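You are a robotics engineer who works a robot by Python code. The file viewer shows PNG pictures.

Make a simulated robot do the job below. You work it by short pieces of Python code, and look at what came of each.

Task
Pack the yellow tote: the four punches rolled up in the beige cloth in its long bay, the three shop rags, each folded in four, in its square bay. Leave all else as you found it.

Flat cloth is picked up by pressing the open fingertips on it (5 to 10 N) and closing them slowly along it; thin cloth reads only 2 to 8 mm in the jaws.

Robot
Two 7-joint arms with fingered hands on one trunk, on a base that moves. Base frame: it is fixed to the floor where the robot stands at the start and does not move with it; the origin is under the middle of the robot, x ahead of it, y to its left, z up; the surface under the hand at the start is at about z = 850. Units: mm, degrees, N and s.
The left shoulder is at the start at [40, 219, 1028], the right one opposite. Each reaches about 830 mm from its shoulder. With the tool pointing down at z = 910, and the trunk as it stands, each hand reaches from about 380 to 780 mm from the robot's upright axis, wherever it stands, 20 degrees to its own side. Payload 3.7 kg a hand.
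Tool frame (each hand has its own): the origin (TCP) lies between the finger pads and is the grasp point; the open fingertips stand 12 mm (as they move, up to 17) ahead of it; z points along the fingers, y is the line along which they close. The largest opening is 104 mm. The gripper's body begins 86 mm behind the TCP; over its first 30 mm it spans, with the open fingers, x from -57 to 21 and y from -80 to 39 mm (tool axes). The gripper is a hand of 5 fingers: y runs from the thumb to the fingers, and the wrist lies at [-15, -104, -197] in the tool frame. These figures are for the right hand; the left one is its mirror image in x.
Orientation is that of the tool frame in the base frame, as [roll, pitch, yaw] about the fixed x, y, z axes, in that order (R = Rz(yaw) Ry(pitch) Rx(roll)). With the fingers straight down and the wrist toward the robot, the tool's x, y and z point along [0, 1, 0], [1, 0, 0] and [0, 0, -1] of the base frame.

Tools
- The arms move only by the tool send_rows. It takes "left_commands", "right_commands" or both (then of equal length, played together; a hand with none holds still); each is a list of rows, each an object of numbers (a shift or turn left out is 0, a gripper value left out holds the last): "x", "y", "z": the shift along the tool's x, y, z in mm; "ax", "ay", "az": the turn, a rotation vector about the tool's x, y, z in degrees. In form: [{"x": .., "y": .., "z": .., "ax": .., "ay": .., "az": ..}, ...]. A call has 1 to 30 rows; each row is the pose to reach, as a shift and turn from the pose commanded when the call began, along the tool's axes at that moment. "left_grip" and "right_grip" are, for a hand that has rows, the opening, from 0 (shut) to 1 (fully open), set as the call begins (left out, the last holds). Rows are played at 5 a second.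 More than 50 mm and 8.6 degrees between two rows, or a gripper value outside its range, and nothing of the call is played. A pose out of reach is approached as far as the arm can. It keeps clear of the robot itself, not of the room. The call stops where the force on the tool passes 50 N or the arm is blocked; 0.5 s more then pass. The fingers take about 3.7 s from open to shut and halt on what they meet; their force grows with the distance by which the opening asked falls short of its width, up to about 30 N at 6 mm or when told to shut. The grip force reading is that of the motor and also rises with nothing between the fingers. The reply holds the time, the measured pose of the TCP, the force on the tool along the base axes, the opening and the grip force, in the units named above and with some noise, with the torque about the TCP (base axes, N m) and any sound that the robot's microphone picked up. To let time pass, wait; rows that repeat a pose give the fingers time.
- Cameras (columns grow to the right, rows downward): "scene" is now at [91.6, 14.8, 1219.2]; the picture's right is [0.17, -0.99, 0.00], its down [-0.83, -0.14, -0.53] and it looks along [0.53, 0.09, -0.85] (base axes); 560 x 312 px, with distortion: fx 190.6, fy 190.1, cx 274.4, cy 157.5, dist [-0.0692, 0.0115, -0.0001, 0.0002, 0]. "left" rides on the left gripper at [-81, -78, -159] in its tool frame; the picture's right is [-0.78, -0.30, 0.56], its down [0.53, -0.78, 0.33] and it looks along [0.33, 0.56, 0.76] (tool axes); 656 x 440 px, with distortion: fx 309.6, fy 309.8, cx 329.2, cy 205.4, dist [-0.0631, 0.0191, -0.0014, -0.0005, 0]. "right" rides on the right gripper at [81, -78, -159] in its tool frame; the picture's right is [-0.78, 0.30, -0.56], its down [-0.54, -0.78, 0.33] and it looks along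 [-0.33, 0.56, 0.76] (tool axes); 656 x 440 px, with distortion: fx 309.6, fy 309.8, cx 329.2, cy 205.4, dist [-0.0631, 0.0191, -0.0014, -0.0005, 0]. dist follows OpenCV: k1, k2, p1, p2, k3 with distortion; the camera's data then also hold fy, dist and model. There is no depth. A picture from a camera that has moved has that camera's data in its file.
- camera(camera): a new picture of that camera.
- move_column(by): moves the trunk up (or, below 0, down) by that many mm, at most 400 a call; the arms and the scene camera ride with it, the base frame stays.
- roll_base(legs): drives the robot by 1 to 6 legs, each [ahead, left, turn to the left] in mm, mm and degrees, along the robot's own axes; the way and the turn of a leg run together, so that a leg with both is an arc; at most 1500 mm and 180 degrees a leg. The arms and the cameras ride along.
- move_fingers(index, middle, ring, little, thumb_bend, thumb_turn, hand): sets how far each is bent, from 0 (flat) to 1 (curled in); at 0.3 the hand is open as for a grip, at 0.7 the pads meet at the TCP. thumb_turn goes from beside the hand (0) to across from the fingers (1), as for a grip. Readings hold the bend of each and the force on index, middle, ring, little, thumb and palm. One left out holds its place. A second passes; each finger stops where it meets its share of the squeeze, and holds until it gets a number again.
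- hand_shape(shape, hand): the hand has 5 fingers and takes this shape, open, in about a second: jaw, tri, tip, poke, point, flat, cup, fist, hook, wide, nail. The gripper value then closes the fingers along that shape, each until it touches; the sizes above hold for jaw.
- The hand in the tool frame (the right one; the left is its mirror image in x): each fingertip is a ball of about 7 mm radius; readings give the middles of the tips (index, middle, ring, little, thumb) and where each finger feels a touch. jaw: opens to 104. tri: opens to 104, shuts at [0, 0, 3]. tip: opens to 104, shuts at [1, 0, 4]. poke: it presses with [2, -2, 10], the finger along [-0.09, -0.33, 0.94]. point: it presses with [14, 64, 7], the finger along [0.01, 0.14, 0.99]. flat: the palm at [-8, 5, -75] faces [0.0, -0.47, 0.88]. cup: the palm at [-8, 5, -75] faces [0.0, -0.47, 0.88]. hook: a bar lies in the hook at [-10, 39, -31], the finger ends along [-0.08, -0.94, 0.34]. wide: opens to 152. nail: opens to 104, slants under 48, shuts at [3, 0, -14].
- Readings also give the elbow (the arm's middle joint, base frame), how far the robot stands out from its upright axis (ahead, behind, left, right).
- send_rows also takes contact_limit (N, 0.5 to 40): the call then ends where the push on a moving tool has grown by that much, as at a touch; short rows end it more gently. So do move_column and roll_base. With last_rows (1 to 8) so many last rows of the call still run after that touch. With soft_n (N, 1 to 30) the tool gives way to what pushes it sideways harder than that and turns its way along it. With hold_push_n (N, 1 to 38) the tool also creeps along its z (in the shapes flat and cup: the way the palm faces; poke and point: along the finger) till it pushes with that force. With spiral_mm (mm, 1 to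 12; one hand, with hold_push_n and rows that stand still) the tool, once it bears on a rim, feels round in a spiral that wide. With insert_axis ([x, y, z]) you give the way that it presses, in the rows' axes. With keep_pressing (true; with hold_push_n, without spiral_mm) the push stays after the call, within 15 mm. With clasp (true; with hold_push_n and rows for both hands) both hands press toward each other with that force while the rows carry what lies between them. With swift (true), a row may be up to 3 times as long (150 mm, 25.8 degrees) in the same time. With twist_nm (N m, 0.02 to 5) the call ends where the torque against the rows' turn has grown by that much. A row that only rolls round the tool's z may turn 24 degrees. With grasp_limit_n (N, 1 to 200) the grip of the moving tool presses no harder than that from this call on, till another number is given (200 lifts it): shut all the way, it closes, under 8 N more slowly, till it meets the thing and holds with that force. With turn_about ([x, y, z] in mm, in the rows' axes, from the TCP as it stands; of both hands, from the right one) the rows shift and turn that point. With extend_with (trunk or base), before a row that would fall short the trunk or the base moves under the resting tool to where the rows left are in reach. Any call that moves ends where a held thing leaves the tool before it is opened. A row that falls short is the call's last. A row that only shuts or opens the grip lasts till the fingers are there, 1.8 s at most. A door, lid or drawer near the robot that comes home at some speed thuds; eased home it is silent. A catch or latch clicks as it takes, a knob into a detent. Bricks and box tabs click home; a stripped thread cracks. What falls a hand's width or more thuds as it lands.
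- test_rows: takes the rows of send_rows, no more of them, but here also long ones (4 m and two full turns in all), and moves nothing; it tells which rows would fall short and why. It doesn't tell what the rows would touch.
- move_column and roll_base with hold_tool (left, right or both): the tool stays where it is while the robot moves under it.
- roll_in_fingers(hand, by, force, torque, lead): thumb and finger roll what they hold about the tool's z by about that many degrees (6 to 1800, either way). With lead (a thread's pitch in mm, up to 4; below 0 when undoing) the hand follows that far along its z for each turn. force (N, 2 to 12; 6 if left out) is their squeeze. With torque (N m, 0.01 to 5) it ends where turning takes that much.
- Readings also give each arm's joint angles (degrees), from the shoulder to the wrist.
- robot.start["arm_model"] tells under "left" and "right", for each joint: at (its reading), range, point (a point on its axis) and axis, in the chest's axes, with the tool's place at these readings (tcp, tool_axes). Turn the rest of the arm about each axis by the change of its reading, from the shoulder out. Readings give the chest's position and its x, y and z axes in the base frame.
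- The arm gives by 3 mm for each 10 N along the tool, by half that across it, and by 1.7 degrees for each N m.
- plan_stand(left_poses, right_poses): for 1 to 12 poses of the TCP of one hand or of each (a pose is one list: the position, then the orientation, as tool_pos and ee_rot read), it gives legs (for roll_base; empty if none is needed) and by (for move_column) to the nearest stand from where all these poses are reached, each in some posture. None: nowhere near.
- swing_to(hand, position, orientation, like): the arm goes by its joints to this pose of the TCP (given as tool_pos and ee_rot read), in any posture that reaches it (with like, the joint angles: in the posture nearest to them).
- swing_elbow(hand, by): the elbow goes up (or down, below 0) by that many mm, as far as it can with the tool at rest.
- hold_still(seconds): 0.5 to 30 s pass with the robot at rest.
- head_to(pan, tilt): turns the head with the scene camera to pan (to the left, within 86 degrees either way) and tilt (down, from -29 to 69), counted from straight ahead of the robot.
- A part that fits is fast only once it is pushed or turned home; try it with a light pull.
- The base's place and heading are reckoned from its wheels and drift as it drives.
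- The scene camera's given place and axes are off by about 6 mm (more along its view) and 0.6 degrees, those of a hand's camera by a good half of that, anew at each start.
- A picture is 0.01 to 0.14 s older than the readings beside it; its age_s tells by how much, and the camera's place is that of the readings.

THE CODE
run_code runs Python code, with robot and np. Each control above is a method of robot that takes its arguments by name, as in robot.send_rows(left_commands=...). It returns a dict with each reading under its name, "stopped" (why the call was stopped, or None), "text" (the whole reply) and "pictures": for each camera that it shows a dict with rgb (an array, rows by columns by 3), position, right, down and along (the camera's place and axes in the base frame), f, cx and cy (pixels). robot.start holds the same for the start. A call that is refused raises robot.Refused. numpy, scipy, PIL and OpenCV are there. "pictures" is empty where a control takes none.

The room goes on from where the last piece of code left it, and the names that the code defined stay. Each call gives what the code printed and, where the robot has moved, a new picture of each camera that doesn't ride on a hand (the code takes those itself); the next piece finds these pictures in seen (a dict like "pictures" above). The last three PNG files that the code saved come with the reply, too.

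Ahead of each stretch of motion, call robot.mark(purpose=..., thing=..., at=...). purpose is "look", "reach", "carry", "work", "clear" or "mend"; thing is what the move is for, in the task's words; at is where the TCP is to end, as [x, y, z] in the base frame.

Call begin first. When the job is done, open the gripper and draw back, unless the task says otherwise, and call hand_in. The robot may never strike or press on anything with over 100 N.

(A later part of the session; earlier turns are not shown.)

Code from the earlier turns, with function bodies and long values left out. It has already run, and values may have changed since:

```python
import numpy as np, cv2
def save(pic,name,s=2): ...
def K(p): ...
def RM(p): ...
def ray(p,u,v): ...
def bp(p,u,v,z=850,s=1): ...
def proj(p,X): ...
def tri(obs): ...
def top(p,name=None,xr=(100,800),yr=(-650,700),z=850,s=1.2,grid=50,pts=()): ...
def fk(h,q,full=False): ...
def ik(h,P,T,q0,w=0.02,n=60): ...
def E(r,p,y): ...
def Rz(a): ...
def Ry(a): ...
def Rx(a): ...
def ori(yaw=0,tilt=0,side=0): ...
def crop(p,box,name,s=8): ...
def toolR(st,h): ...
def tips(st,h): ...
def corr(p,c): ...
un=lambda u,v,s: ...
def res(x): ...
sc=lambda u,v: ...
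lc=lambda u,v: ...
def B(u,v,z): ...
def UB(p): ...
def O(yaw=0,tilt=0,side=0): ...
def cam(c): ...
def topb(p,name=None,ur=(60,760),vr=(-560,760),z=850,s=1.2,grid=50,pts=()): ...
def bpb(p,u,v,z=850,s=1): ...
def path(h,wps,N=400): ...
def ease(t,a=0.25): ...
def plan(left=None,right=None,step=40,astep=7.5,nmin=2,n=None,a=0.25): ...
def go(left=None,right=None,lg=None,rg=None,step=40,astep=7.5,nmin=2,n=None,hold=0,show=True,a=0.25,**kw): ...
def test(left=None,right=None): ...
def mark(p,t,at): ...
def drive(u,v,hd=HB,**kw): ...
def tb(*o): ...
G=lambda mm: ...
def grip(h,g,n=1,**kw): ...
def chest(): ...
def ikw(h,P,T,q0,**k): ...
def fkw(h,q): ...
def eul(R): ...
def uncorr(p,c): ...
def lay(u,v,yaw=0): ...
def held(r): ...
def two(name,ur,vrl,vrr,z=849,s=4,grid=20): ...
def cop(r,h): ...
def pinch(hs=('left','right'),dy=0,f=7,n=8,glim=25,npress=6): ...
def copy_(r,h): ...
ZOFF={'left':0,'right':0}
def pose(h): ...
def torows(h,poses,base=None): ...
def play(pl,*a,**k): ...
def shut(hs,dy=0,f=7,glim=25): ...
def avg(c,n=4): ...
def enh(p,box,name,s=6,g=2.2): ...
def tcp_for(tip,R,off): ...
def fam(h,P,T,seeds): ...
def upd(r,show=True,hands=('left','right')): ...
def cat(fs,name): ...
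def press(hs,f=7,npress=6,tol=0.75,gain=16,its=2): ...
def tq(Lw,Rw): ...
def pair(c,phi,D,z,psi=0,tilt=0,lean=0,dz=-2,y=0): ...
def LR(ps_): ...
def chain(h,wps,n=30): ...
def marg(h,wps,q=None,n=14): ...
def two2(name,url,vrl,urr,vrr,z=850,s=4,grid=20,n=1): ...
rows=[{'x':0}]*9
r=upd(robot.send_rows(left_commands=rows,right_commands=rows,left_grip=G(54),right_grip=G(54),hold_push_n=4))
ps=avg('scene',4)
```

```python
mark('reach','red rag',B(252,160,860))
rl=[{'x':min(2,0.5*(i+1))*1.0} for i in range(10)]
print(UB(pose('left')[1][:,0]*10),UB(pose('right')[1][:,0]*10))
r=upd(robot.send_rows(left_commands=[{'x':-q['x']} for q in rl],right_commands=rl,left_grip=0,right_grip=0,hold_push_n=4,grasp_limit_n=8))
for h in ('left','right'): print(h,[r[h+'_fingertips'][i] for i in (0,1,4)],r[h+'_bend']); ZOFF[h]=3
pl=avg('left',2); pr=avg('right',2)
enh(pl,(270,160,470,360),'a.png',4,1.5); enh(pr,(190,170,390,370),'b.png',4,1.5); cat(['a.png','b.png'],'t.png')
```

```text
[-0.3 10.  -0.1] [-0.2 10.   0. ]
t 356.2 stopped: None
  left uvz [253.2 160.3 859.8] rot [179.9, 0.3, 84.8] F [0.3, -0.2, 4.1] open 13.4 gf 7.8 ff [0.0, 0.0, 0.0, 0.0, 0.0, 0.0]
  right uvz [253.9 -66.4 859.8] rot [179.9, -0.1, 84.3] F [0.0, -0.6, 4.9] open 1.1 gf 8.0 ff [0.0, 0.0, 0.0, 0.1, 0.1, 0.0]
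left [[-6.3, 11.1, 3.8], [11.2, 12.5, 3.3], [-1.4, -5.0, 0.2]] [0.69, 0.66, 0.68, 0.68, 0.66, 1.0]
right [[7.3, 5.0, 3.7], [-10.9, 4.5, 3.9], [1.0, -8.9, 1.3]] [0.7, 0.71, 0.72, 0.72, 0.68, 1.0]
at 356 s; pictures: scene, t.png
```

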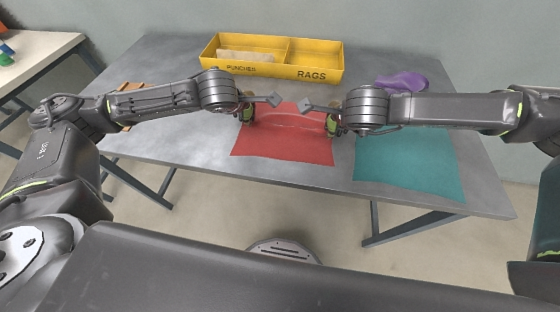

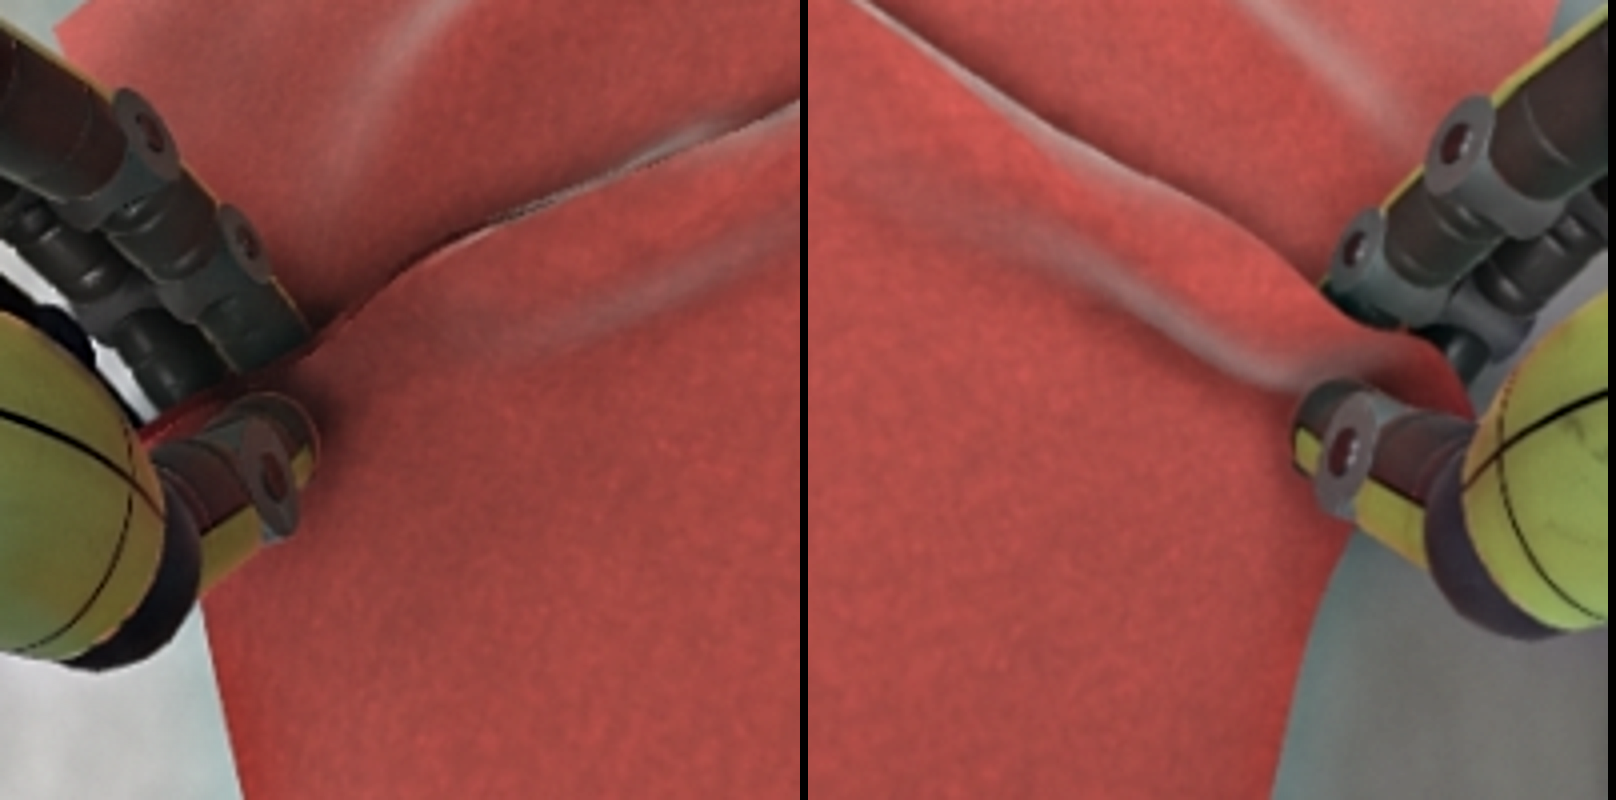

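```python
rows=[{'x':0}]*5
r=upd(robot.send_rows(left_commands=rows,right_commands=rows,left_grip=0,right_grip=0,hold_push_n=1.5,grasp_limit_n=10))
for h in ('left','right'): print(h,[r[h+'_fingertips'][i] for i in (0,1,4)],r[h+'_bend']); ZOFF[h]=1
mark('work','red rag',B(253,159,895))
r=go([(B(253,159,895),O(1.5,0))],[(B(254,-65.5,894),O(1.5,0))],step=9)
for h in ('left','right'): print(h,[r[h+'_fingertips'][i] for i in (0,1,4)],r[h+'_bend'])
pl=avg('left',2); pr=avg('right',2); ps=avg('scene',3)
enh(pl,(270,160,470,360),'a.png',4,1.5); enh(pr,(190,170,390,370),'b.png',4,1.5); cat(['a.png','b.png'],'t.png')
enh(ps,(215,80,365,190),'c.png',8,1.5)
```

```text
t 357.5 stopped: None
  left uvz [252.2 160.5 860.4] rot [-179.9, 0.2, 84.7] F [-0.2, -0.2, 1.6] open 9.5 gf 10.0 ff [0.0, 0.0, 0.0, 0.0, 0.1, 0.0]
  right uvz [253.6 -66.2 860.2] rot [180.0, -0.1, 84.4] F [-0.4, -0.3, 1.3] open 0.3 gf 10.0 ff [0.0, 0.0, 0.1, 0.1, 0.0, 0.0]
left [[-6.3, 11.1, 3.8], [11.0, 11.9, 3.7], [-1.7, -5.0, 0.8]] [0.68, 0.67, 0.7, 0.69, 0.68, 1.0]
right [[6.0, 6.4, 3.7], [-11.0, 3.8, 4.1], [1.2, -7.3, 1.8]] [0.7, 0.71, 0.72, 0.72, 0.68, 1.0]
t 359.3 stopped: None
  left uvz [253.1 158.8 895.2] rot [179.6, 0.0, 84.7] F [-0.4, -0.5, -0.5] open 9.5 gf 10.0 ff [0.0, 0.0, 0.0, 0.1, 0.1, 0.0]
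  right uvz [254.1 -65.9 895.1] rot [-180.0, 0.4, 84.9] F [0.0, -0.1, -0.1] open 0.3 gf 9.6 ff [0.1, 0.0, 0.0, 0.0, 0.0, 0.0]
left [[-6.3, 11.1, 3.8], [11.0, 11.9, 3.7], [-0.9, -3.3, 1.2]] [0.68, 0.67, 0.7, 0.69, 0.68, 1.0]
right [[6.0, 6.4, 3.7], [-11.0, 3.8, 4.1], [1.2, -7.3, 1.8]] [0.7, 0.71, 0.72, 0.72, 0.68, 1.0]
at 359 s; pictures: scene, t.png, c.png
```

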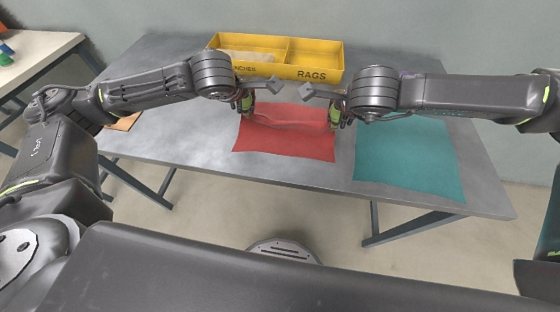

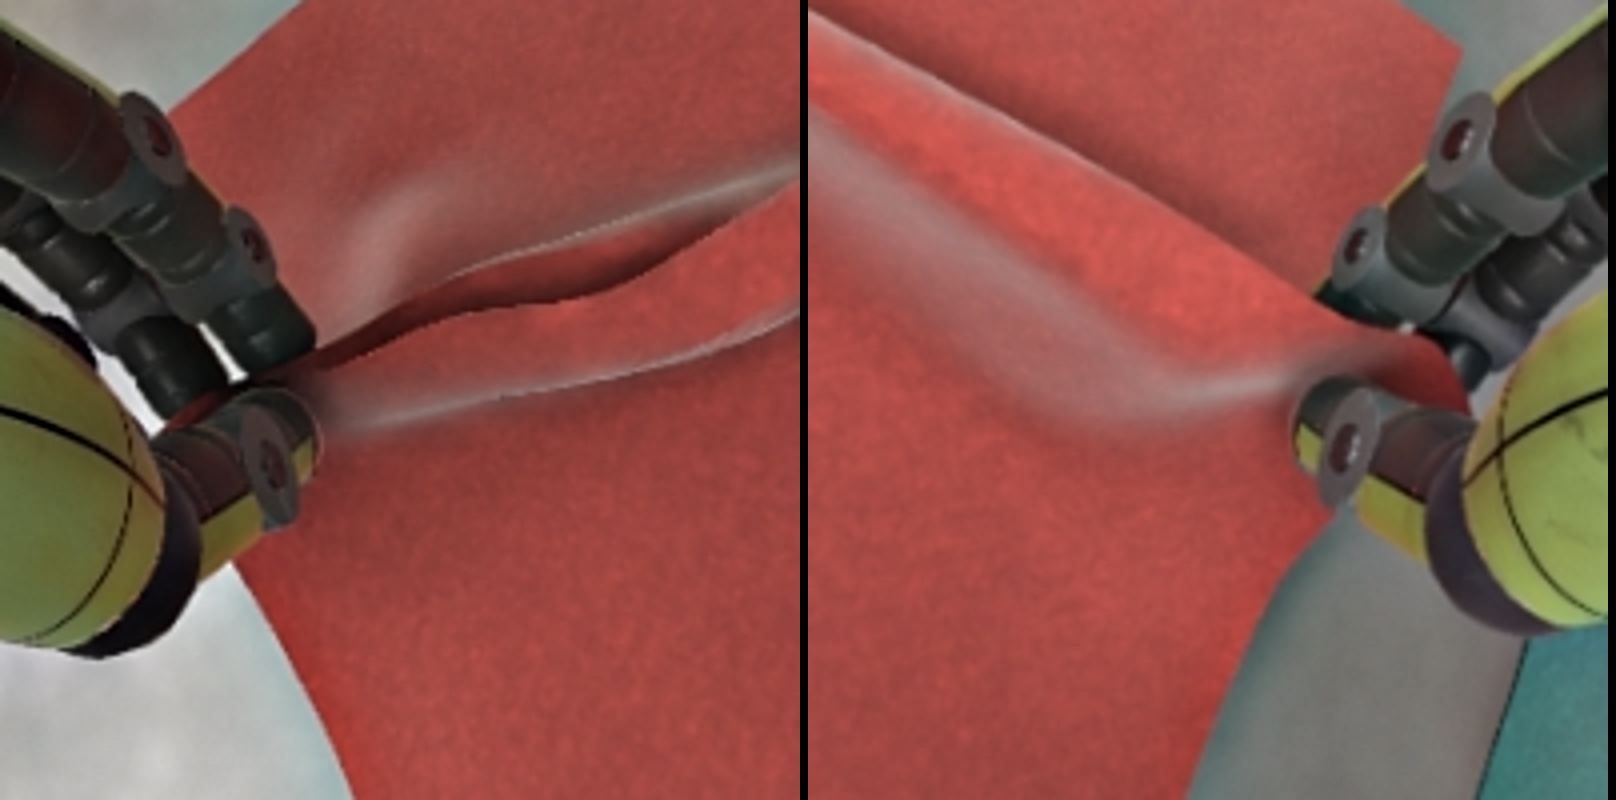

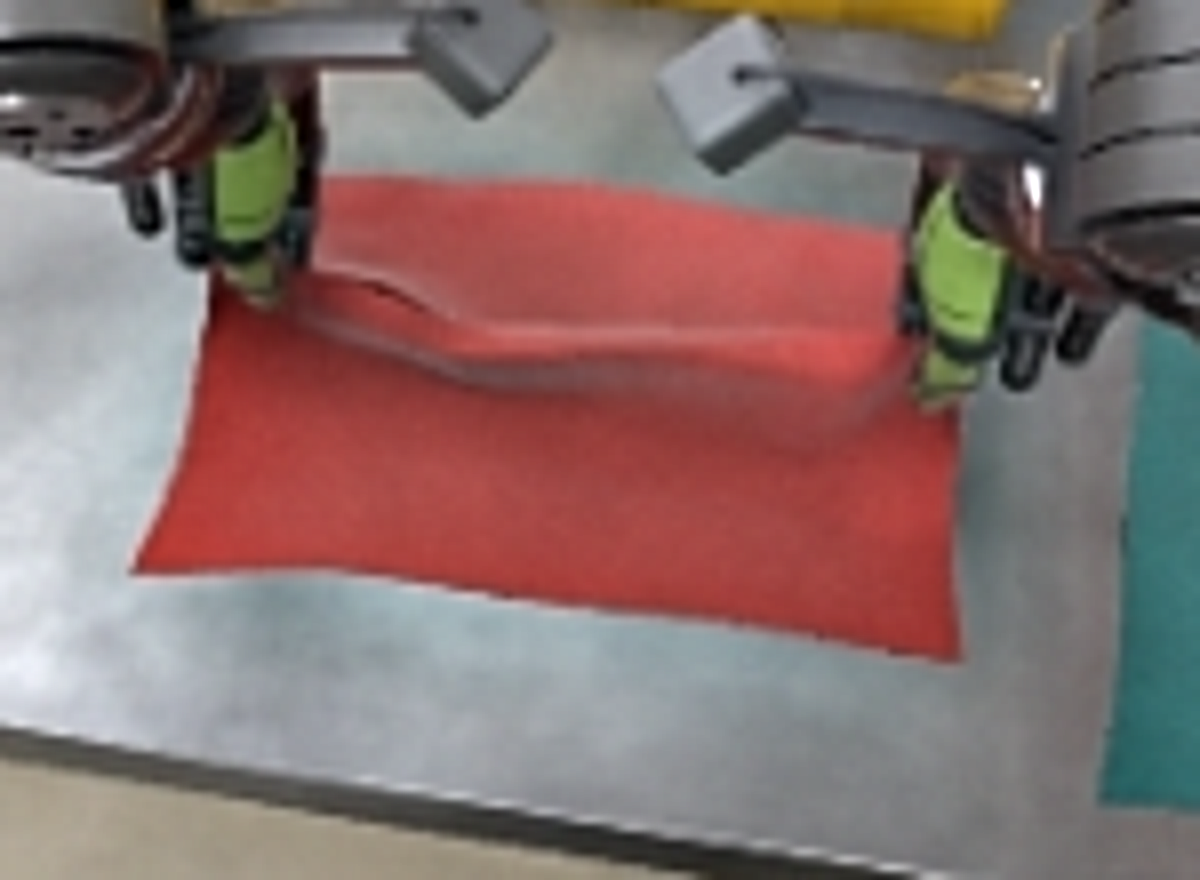

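```python
C=(305,45); phi=28; D=228
mark('work','red rag',pair(C,phi,D,992,y=70)[0][0])
L,R_=LR([pair((258,47),4,D,950,dz=-1),pair((300,58),16,D,990,dz=-1),pair(C,phi,D,992,y=70,dz=-1)])
print(tq(L,R_))
r=go(L,R_,step=22,astep=5)
for h in ('left','right'): print(h,[r[h+'_fingertips'][i] for i in (0,1,4)],r[h+'_joint angles'])
pl=avg('left',2); pr=avg('right',2); ps=avg('scene',3)
save(pl,'l.png',2); save(pr,'r.png',2); enh(ps,(200,30,380,170),'c.png',7,1.4)
```

```text
every row is in reach
t 363.0 stopped: None
  left uvz [313.2 178.1 992.1] rot [180.0, 0.0, 111.1] F [-0.3, -0.2, -0.5] open 9.2 gf 10.5 ff [0.0, 0.0, 0.0, 0.1, 0.0, 0.1]
  right uvz [420.  -23.2 991.4] rot [179.8, 0.1, 111.0] F [-0.4, -0.3, 0.0] open 0.0 gf 9.6 ff [0.1, 0.0, 0.0, 0.1, 0.0, 0.0]
left [[-6.8, 10.4, 3.1], [11.0, 11.9, 3.7], [-0.9, -3.3, 1.2]] [98.3, 38.3, -82.5, 107.9, 62.5, -103.1, 90.9]
right [[6.0, 6.4, 3.7], [-11.0, 3.8, 4.1], [1.2, -7.3, 1.8]] [100.3, 20.7, -89.2, 72.9, -98.9, 63.4, -151.9]
at 364 s; pictures: scene, l.png, r.png, c.png
```

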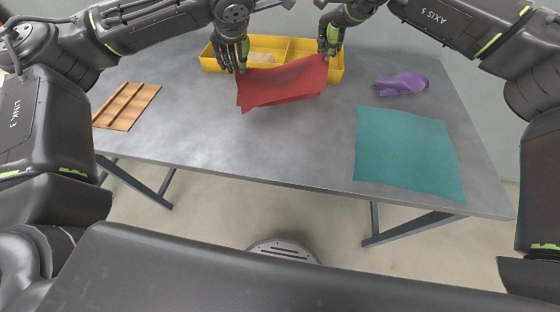

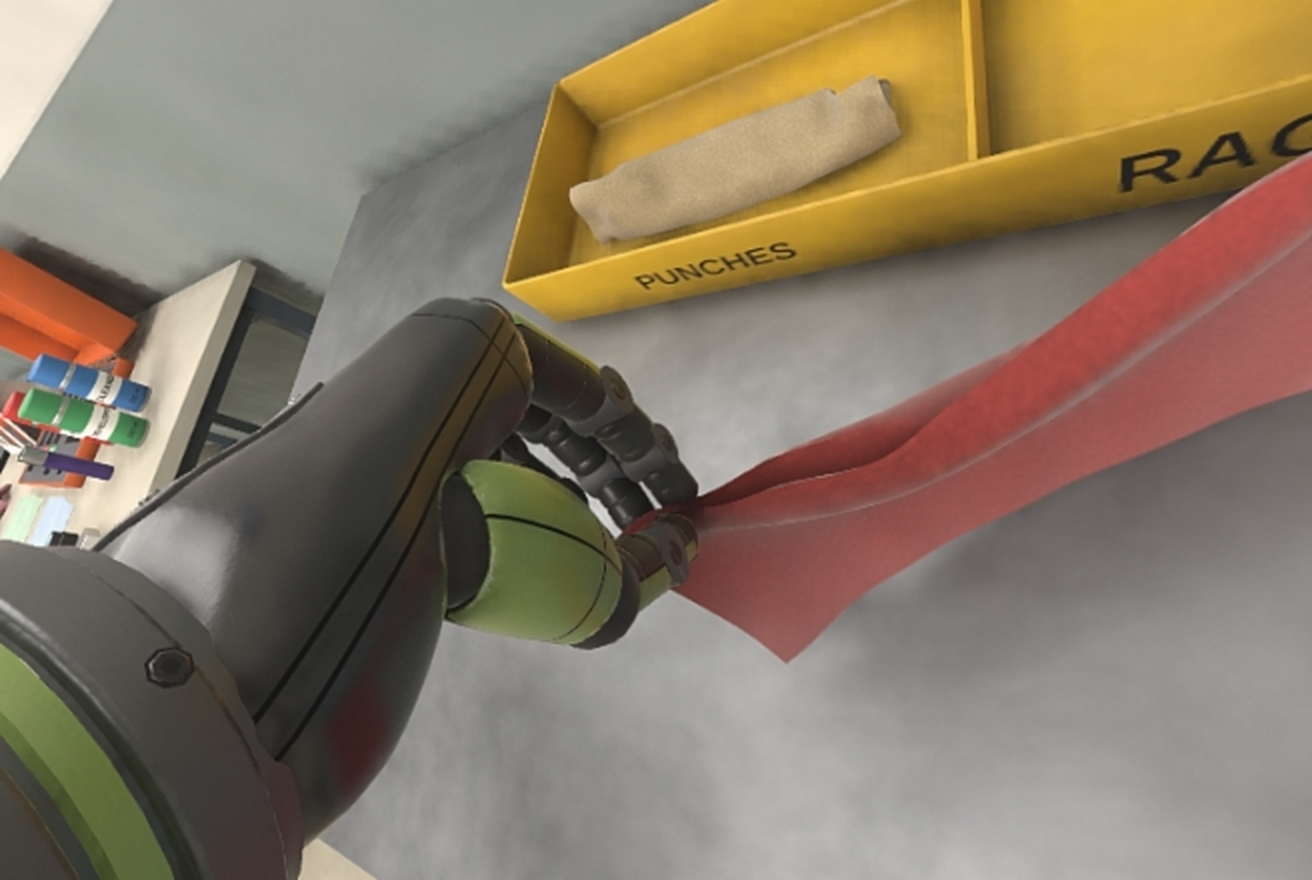

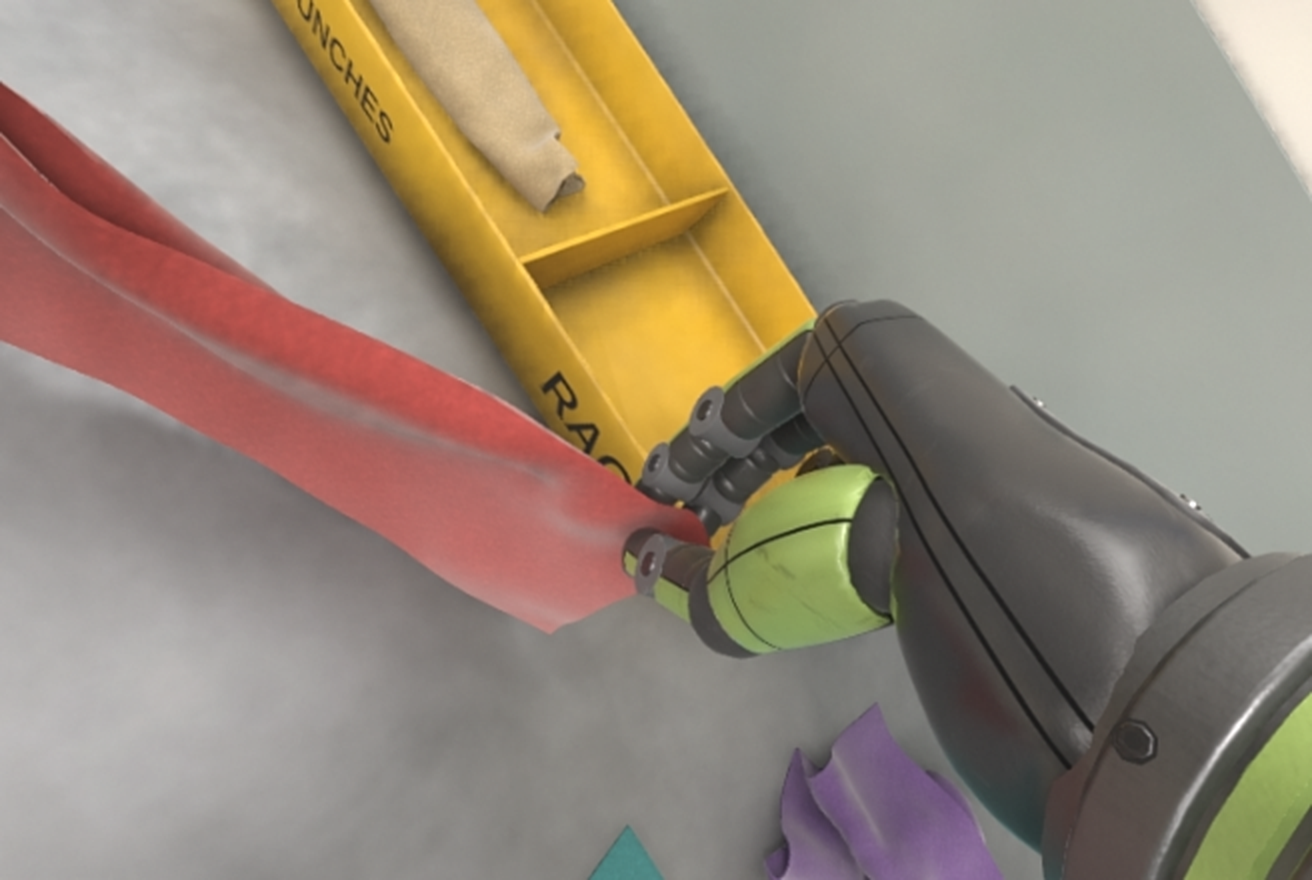

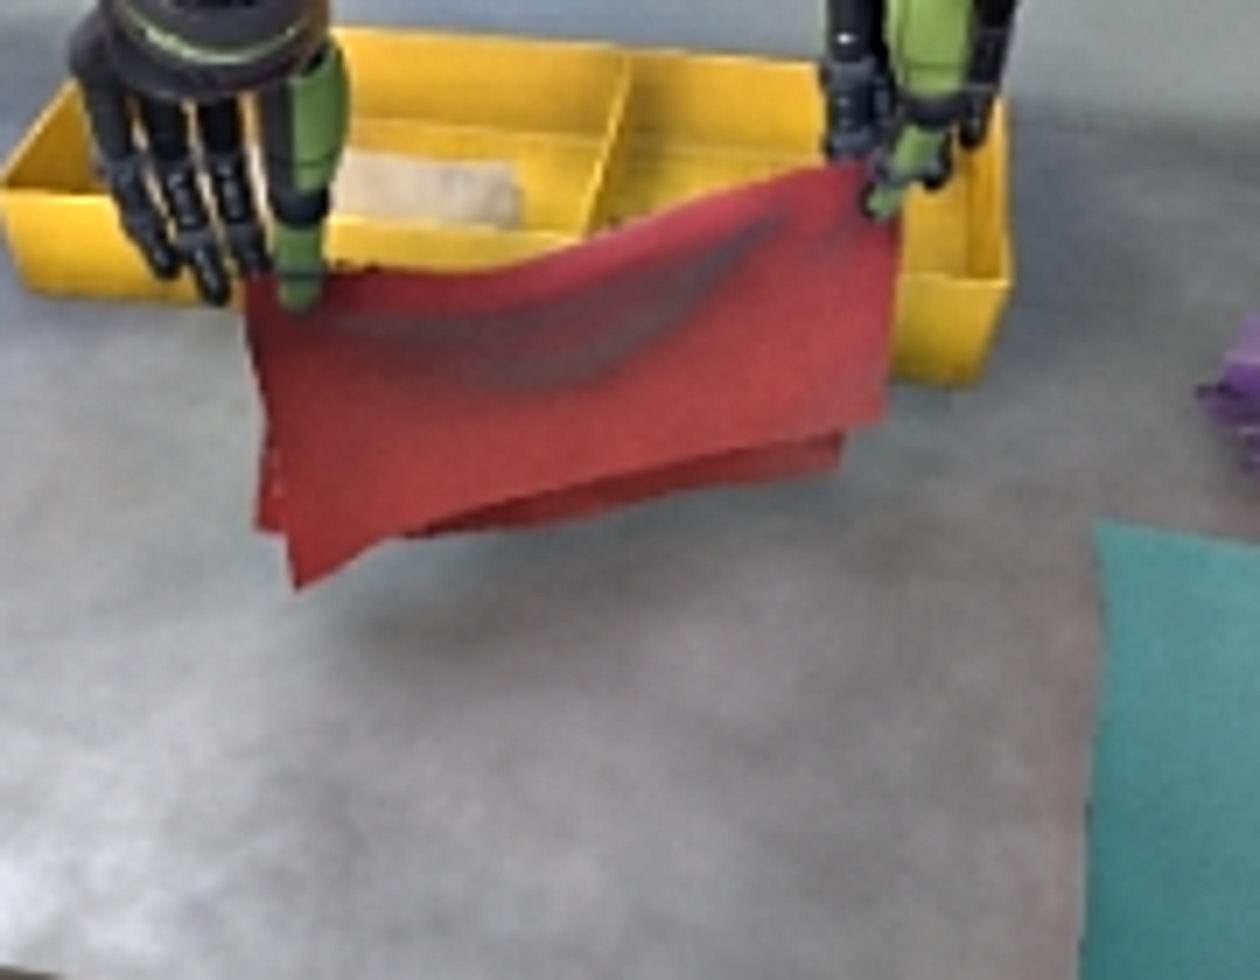

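```python
sc=lambda x,y:(ps,200+x/7,30+y/7,1)
print('near L',tb((pl,788,662,2),sc(300,590)),'near R',tb((pr,551,632,2),sc(885,420)))
a=np.radians(phi); ey=np.array([np.cos(a),np.sin(a),0]); P0_=np.array([*(np.array(C)+70*ey[:2]),0])
def onplane(p,x,y,off=0):
    d=UB(ray(p,x,y)*1000)/1000; o=UB(p['position']); t=((P0_+off*ey-o)@ey)/(d@ey); return (o+t*d).round(1)
for nm,(x,y) in dict(nL=(300,590),nR=(885,420),fL=(255,528),fR=(838,470)).items(): print(nm,[onplane(ps,200+x/7,30+y/7,o).tolist() for o in (-10,0,10)])
crop(pr,(230,60,330,120),'a.png',10)
```

```text
near L (array([275.3, 187.3, 872.9]), [1.1, 1.1]) near R (array([415.2, -52.2, 881.6]), [0.6, 0.6])
nL [[292.7, 195.9, 854.6], [302.0, 199.8, 844.7], [311.2, 203.8, 834.7]]
nR [[425.8, -54.4, 873.6], [438.1, -56.2, 864.1], [450.3, -58.0, 854.5]]
fL [[286.6, 207.4, 895.6], [295.7, 211.6, 886.6], [304.8, 215.9, 877.6]]
fR [[416.7, -37.3, 848.7], [428.8, -38.7, 838.7], [440.8, -40.1, 828.6]]
at 364 s; pictures: a.png
```

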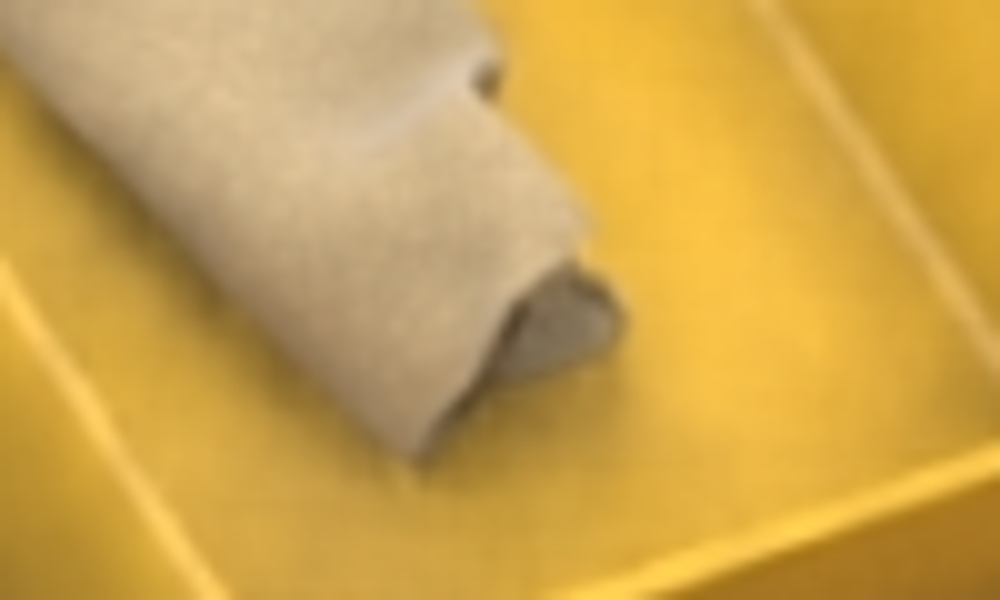

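```python
mark('work','red rag',pair(C,phi,D,872,y=-75)[0][0])
L,R_=LR([pair(C,phi,D,977,0,3,y=42,dz=-1),pair(C,phi,D,945,0,9,y=-2,dz=-1),pair(C,phi,D,902,0,18,y=-46,dz=-1),pair(C,phi,D,873,0,25,y=-75,dz=-1)])
s=tq(L,R_); print(s)
if 'short' not in s:
    r=go(L,R_,step=15,astep=5)
    for h in ('left','right'): print(h,[r[h+'_fingertips'][i] for i in (0,1,4)],r[h+'_joint angles'])
    pl=avg('left',2); pr=avg('right',2); ps=avg('scene',3)
    save(pl,'l.png',2); save(pr,'r.png',2); enh(ps,(200,60,380,200),'c.png',7,1.4)
```

```text
every row is in reach
t 368.3 stopped: None
  left uvz [185.4 110.2 872.5] rot [155.2, -0.1, 111.4] F [-1.1, -1.0, -0.3] open 9.2 gf 10.0 ff [0.0, 0.1, 0.1, 0.0, 0.1, 0.1]
  right uvz [293.4 -90.6 871.4] rot [154.9, -0.4, 111.6] F [0.1, -0.5, -0.7] open 0.0 gf 10.3 ff [0.0, 0.1, 0.0, 0.1, 0.0, 0.0]
left [[-6.8, 10.4, 3.1], [11.0, 11.9, 3.7], [-0.9, -3.3, 1.2]] [106.1, 6.6, -123.6, 134.5, 54.6, -113.7, 157.0]
right [[6.0, 6.4, 3.7], [-11.0, 3.8, 4.1], [1.2, -7.3, 1.8]] [74.5, 54.5, -91.2, 125.4, -162.2, 46.6, -109.5]
at 368 s; pictures: scene, l.png, r.png, c.png
```

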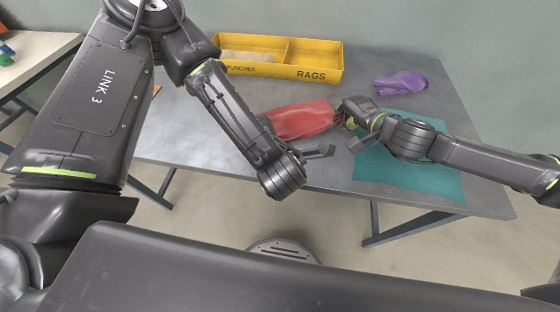

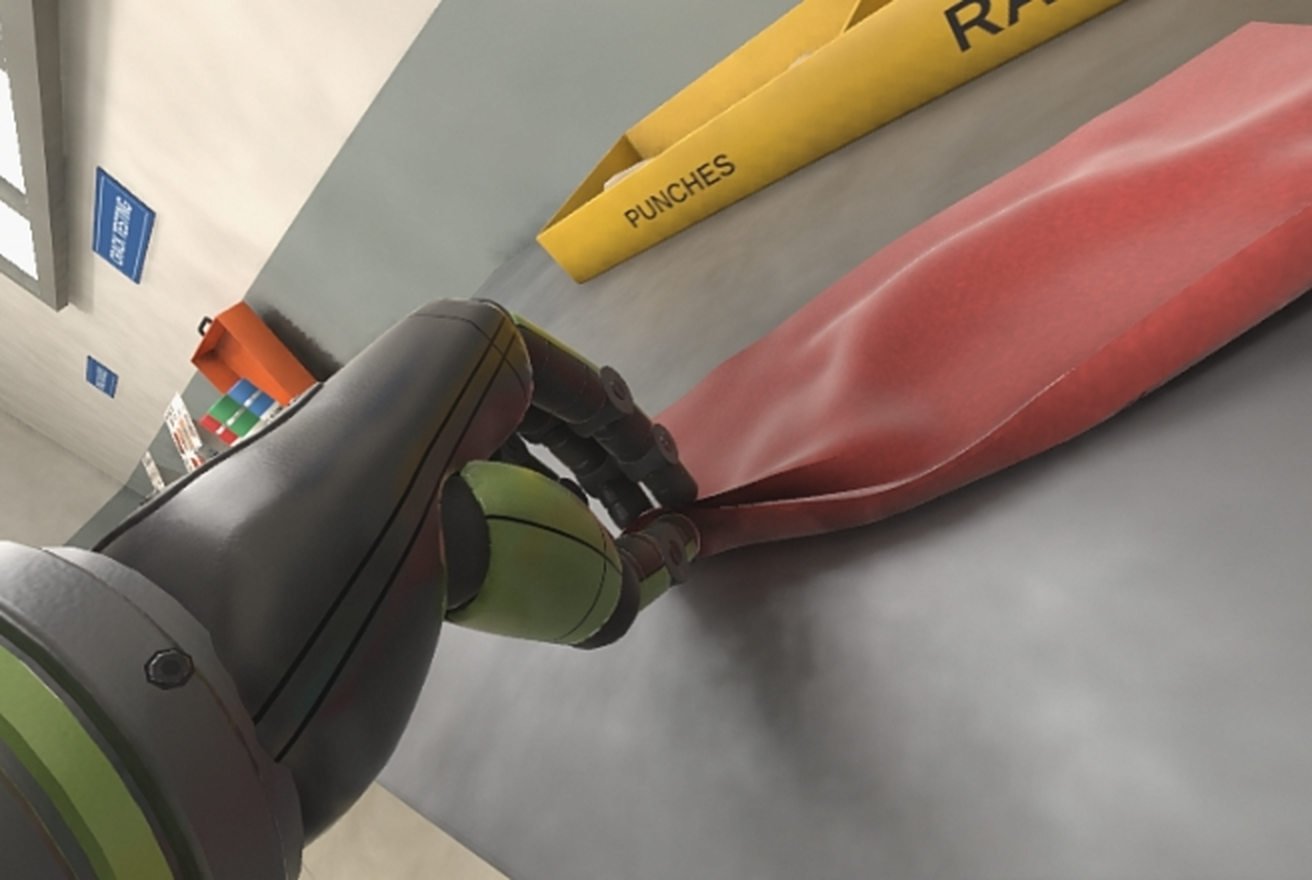

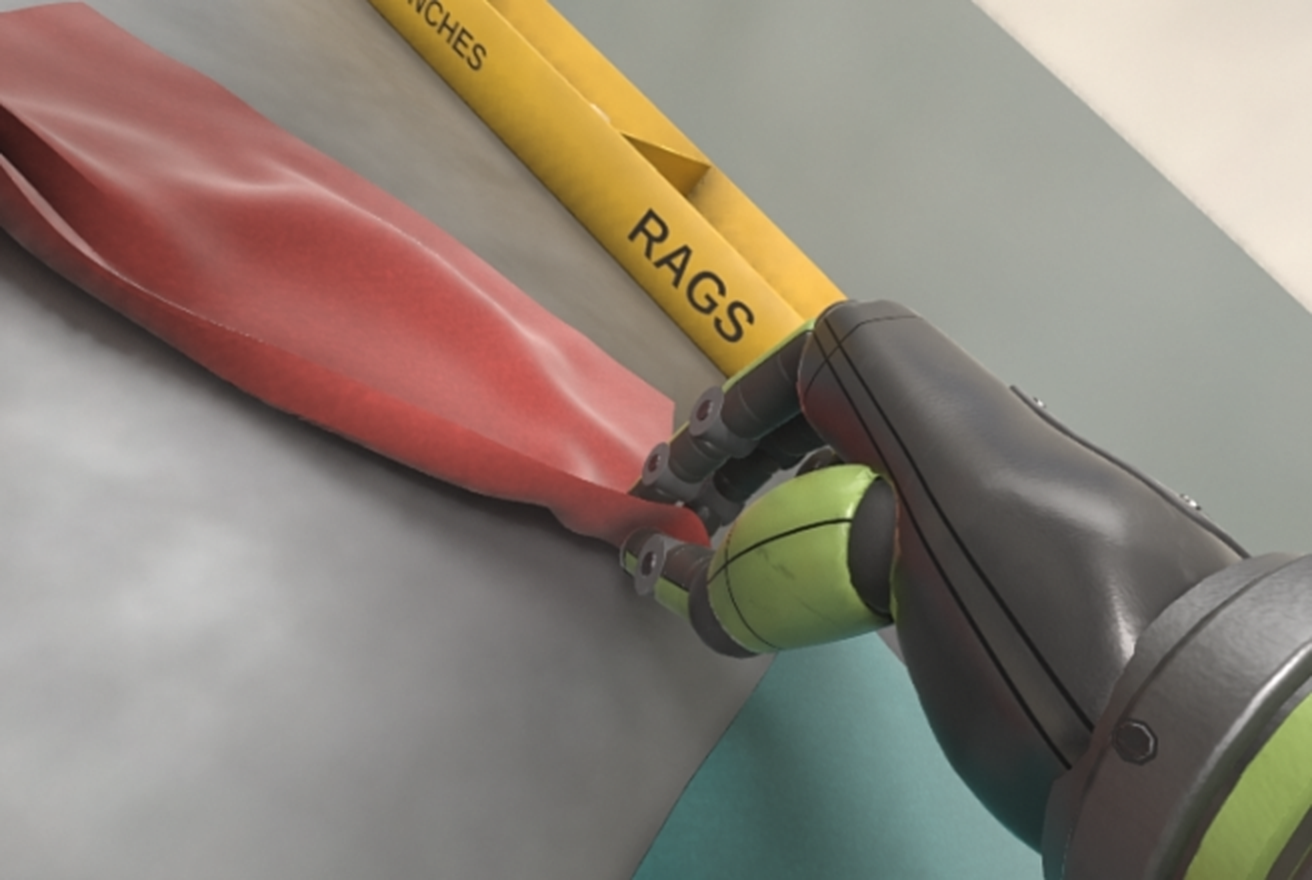

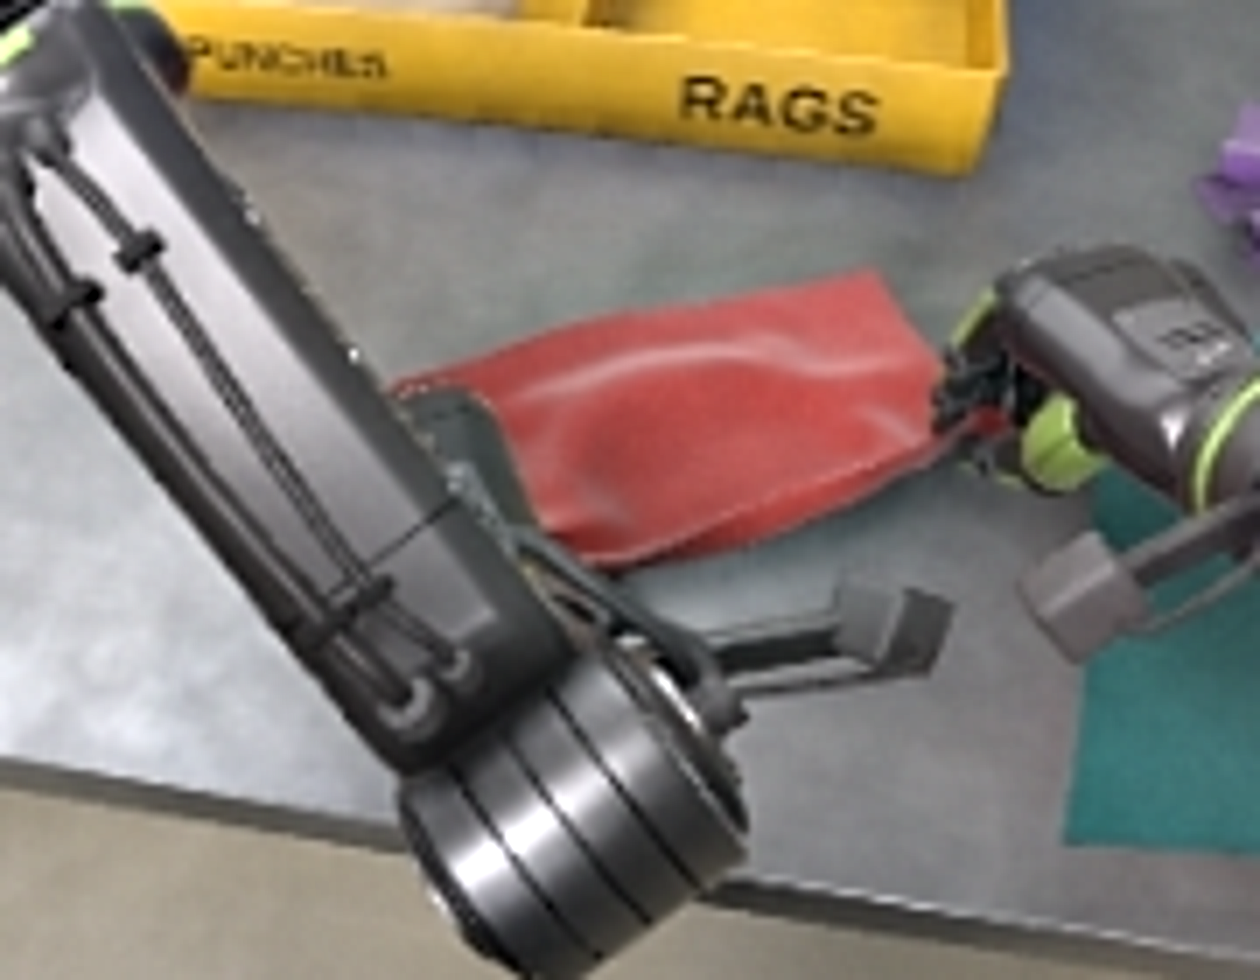

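```python
D=233
mark('mend','red rag',pair(C,phi,D,1000,y=95)[0][0])
L,R_=LR([pair(C,phi,231,925,0,25,y=-50,dz=-1),pair(C,phi,D,990,0,25,y=25,dz=-1),pair(C,phi,D,1000,0,25,y=95,dz=-1)])
s=tq(L,R_); print(s)
if 'short' not in s:
    r=go(L,R_,step=22,astep=5)
    for h in ('left','right'): print(h,[r[h+'_fingertips'][i] for i in (0,1,4)],r[h+'_joint angles'])
    pl=avg('left',2); pr=avg('right',2); ps=avg('scene',3)
    save(pl,'l.png',2); save(pr,'r.png',2); enh(ps,(200,20,380,160),'c.png',7,1.4)
```

```text
every row is in reach
t 372.5 stopped: None
  left uvz [ 334.5  193.2 1000.9] rot [154.8, -0.2, 111.4] F [-1.2, -1.1, -0.5] open 9.2 gf 9.7 ff [0.1, 0.1, 0.0, 0.0, 0.1, 0.0]
  right uvz [442.7 -13.2 999.8] rot [155.0, 0.1, 111.2] F [0.0, -0.5, -0.7] open 0.0 gf 10.2 ff [0.0, 0.0, 0.0, 0.1, 0.0, 0.0]
left [[-6.8, 10.4, 3.1], [11.0, 11.9, 3.7], [-0.9, -3.3, 1.2]] [126.0, 30.7, -124.1, 118.7, 52.2, -88.1, 117.3]
right [[6.0, 6.4, 3.7], [-11.0, 3.8, 4.1], [1.2, -7.3, 1.8]] [95.0, 29.7, -90.0, 89.3, -128.7, 43.2, -129.7]
at 377 s; pictures: scene, l.png, r.png, c.png
```

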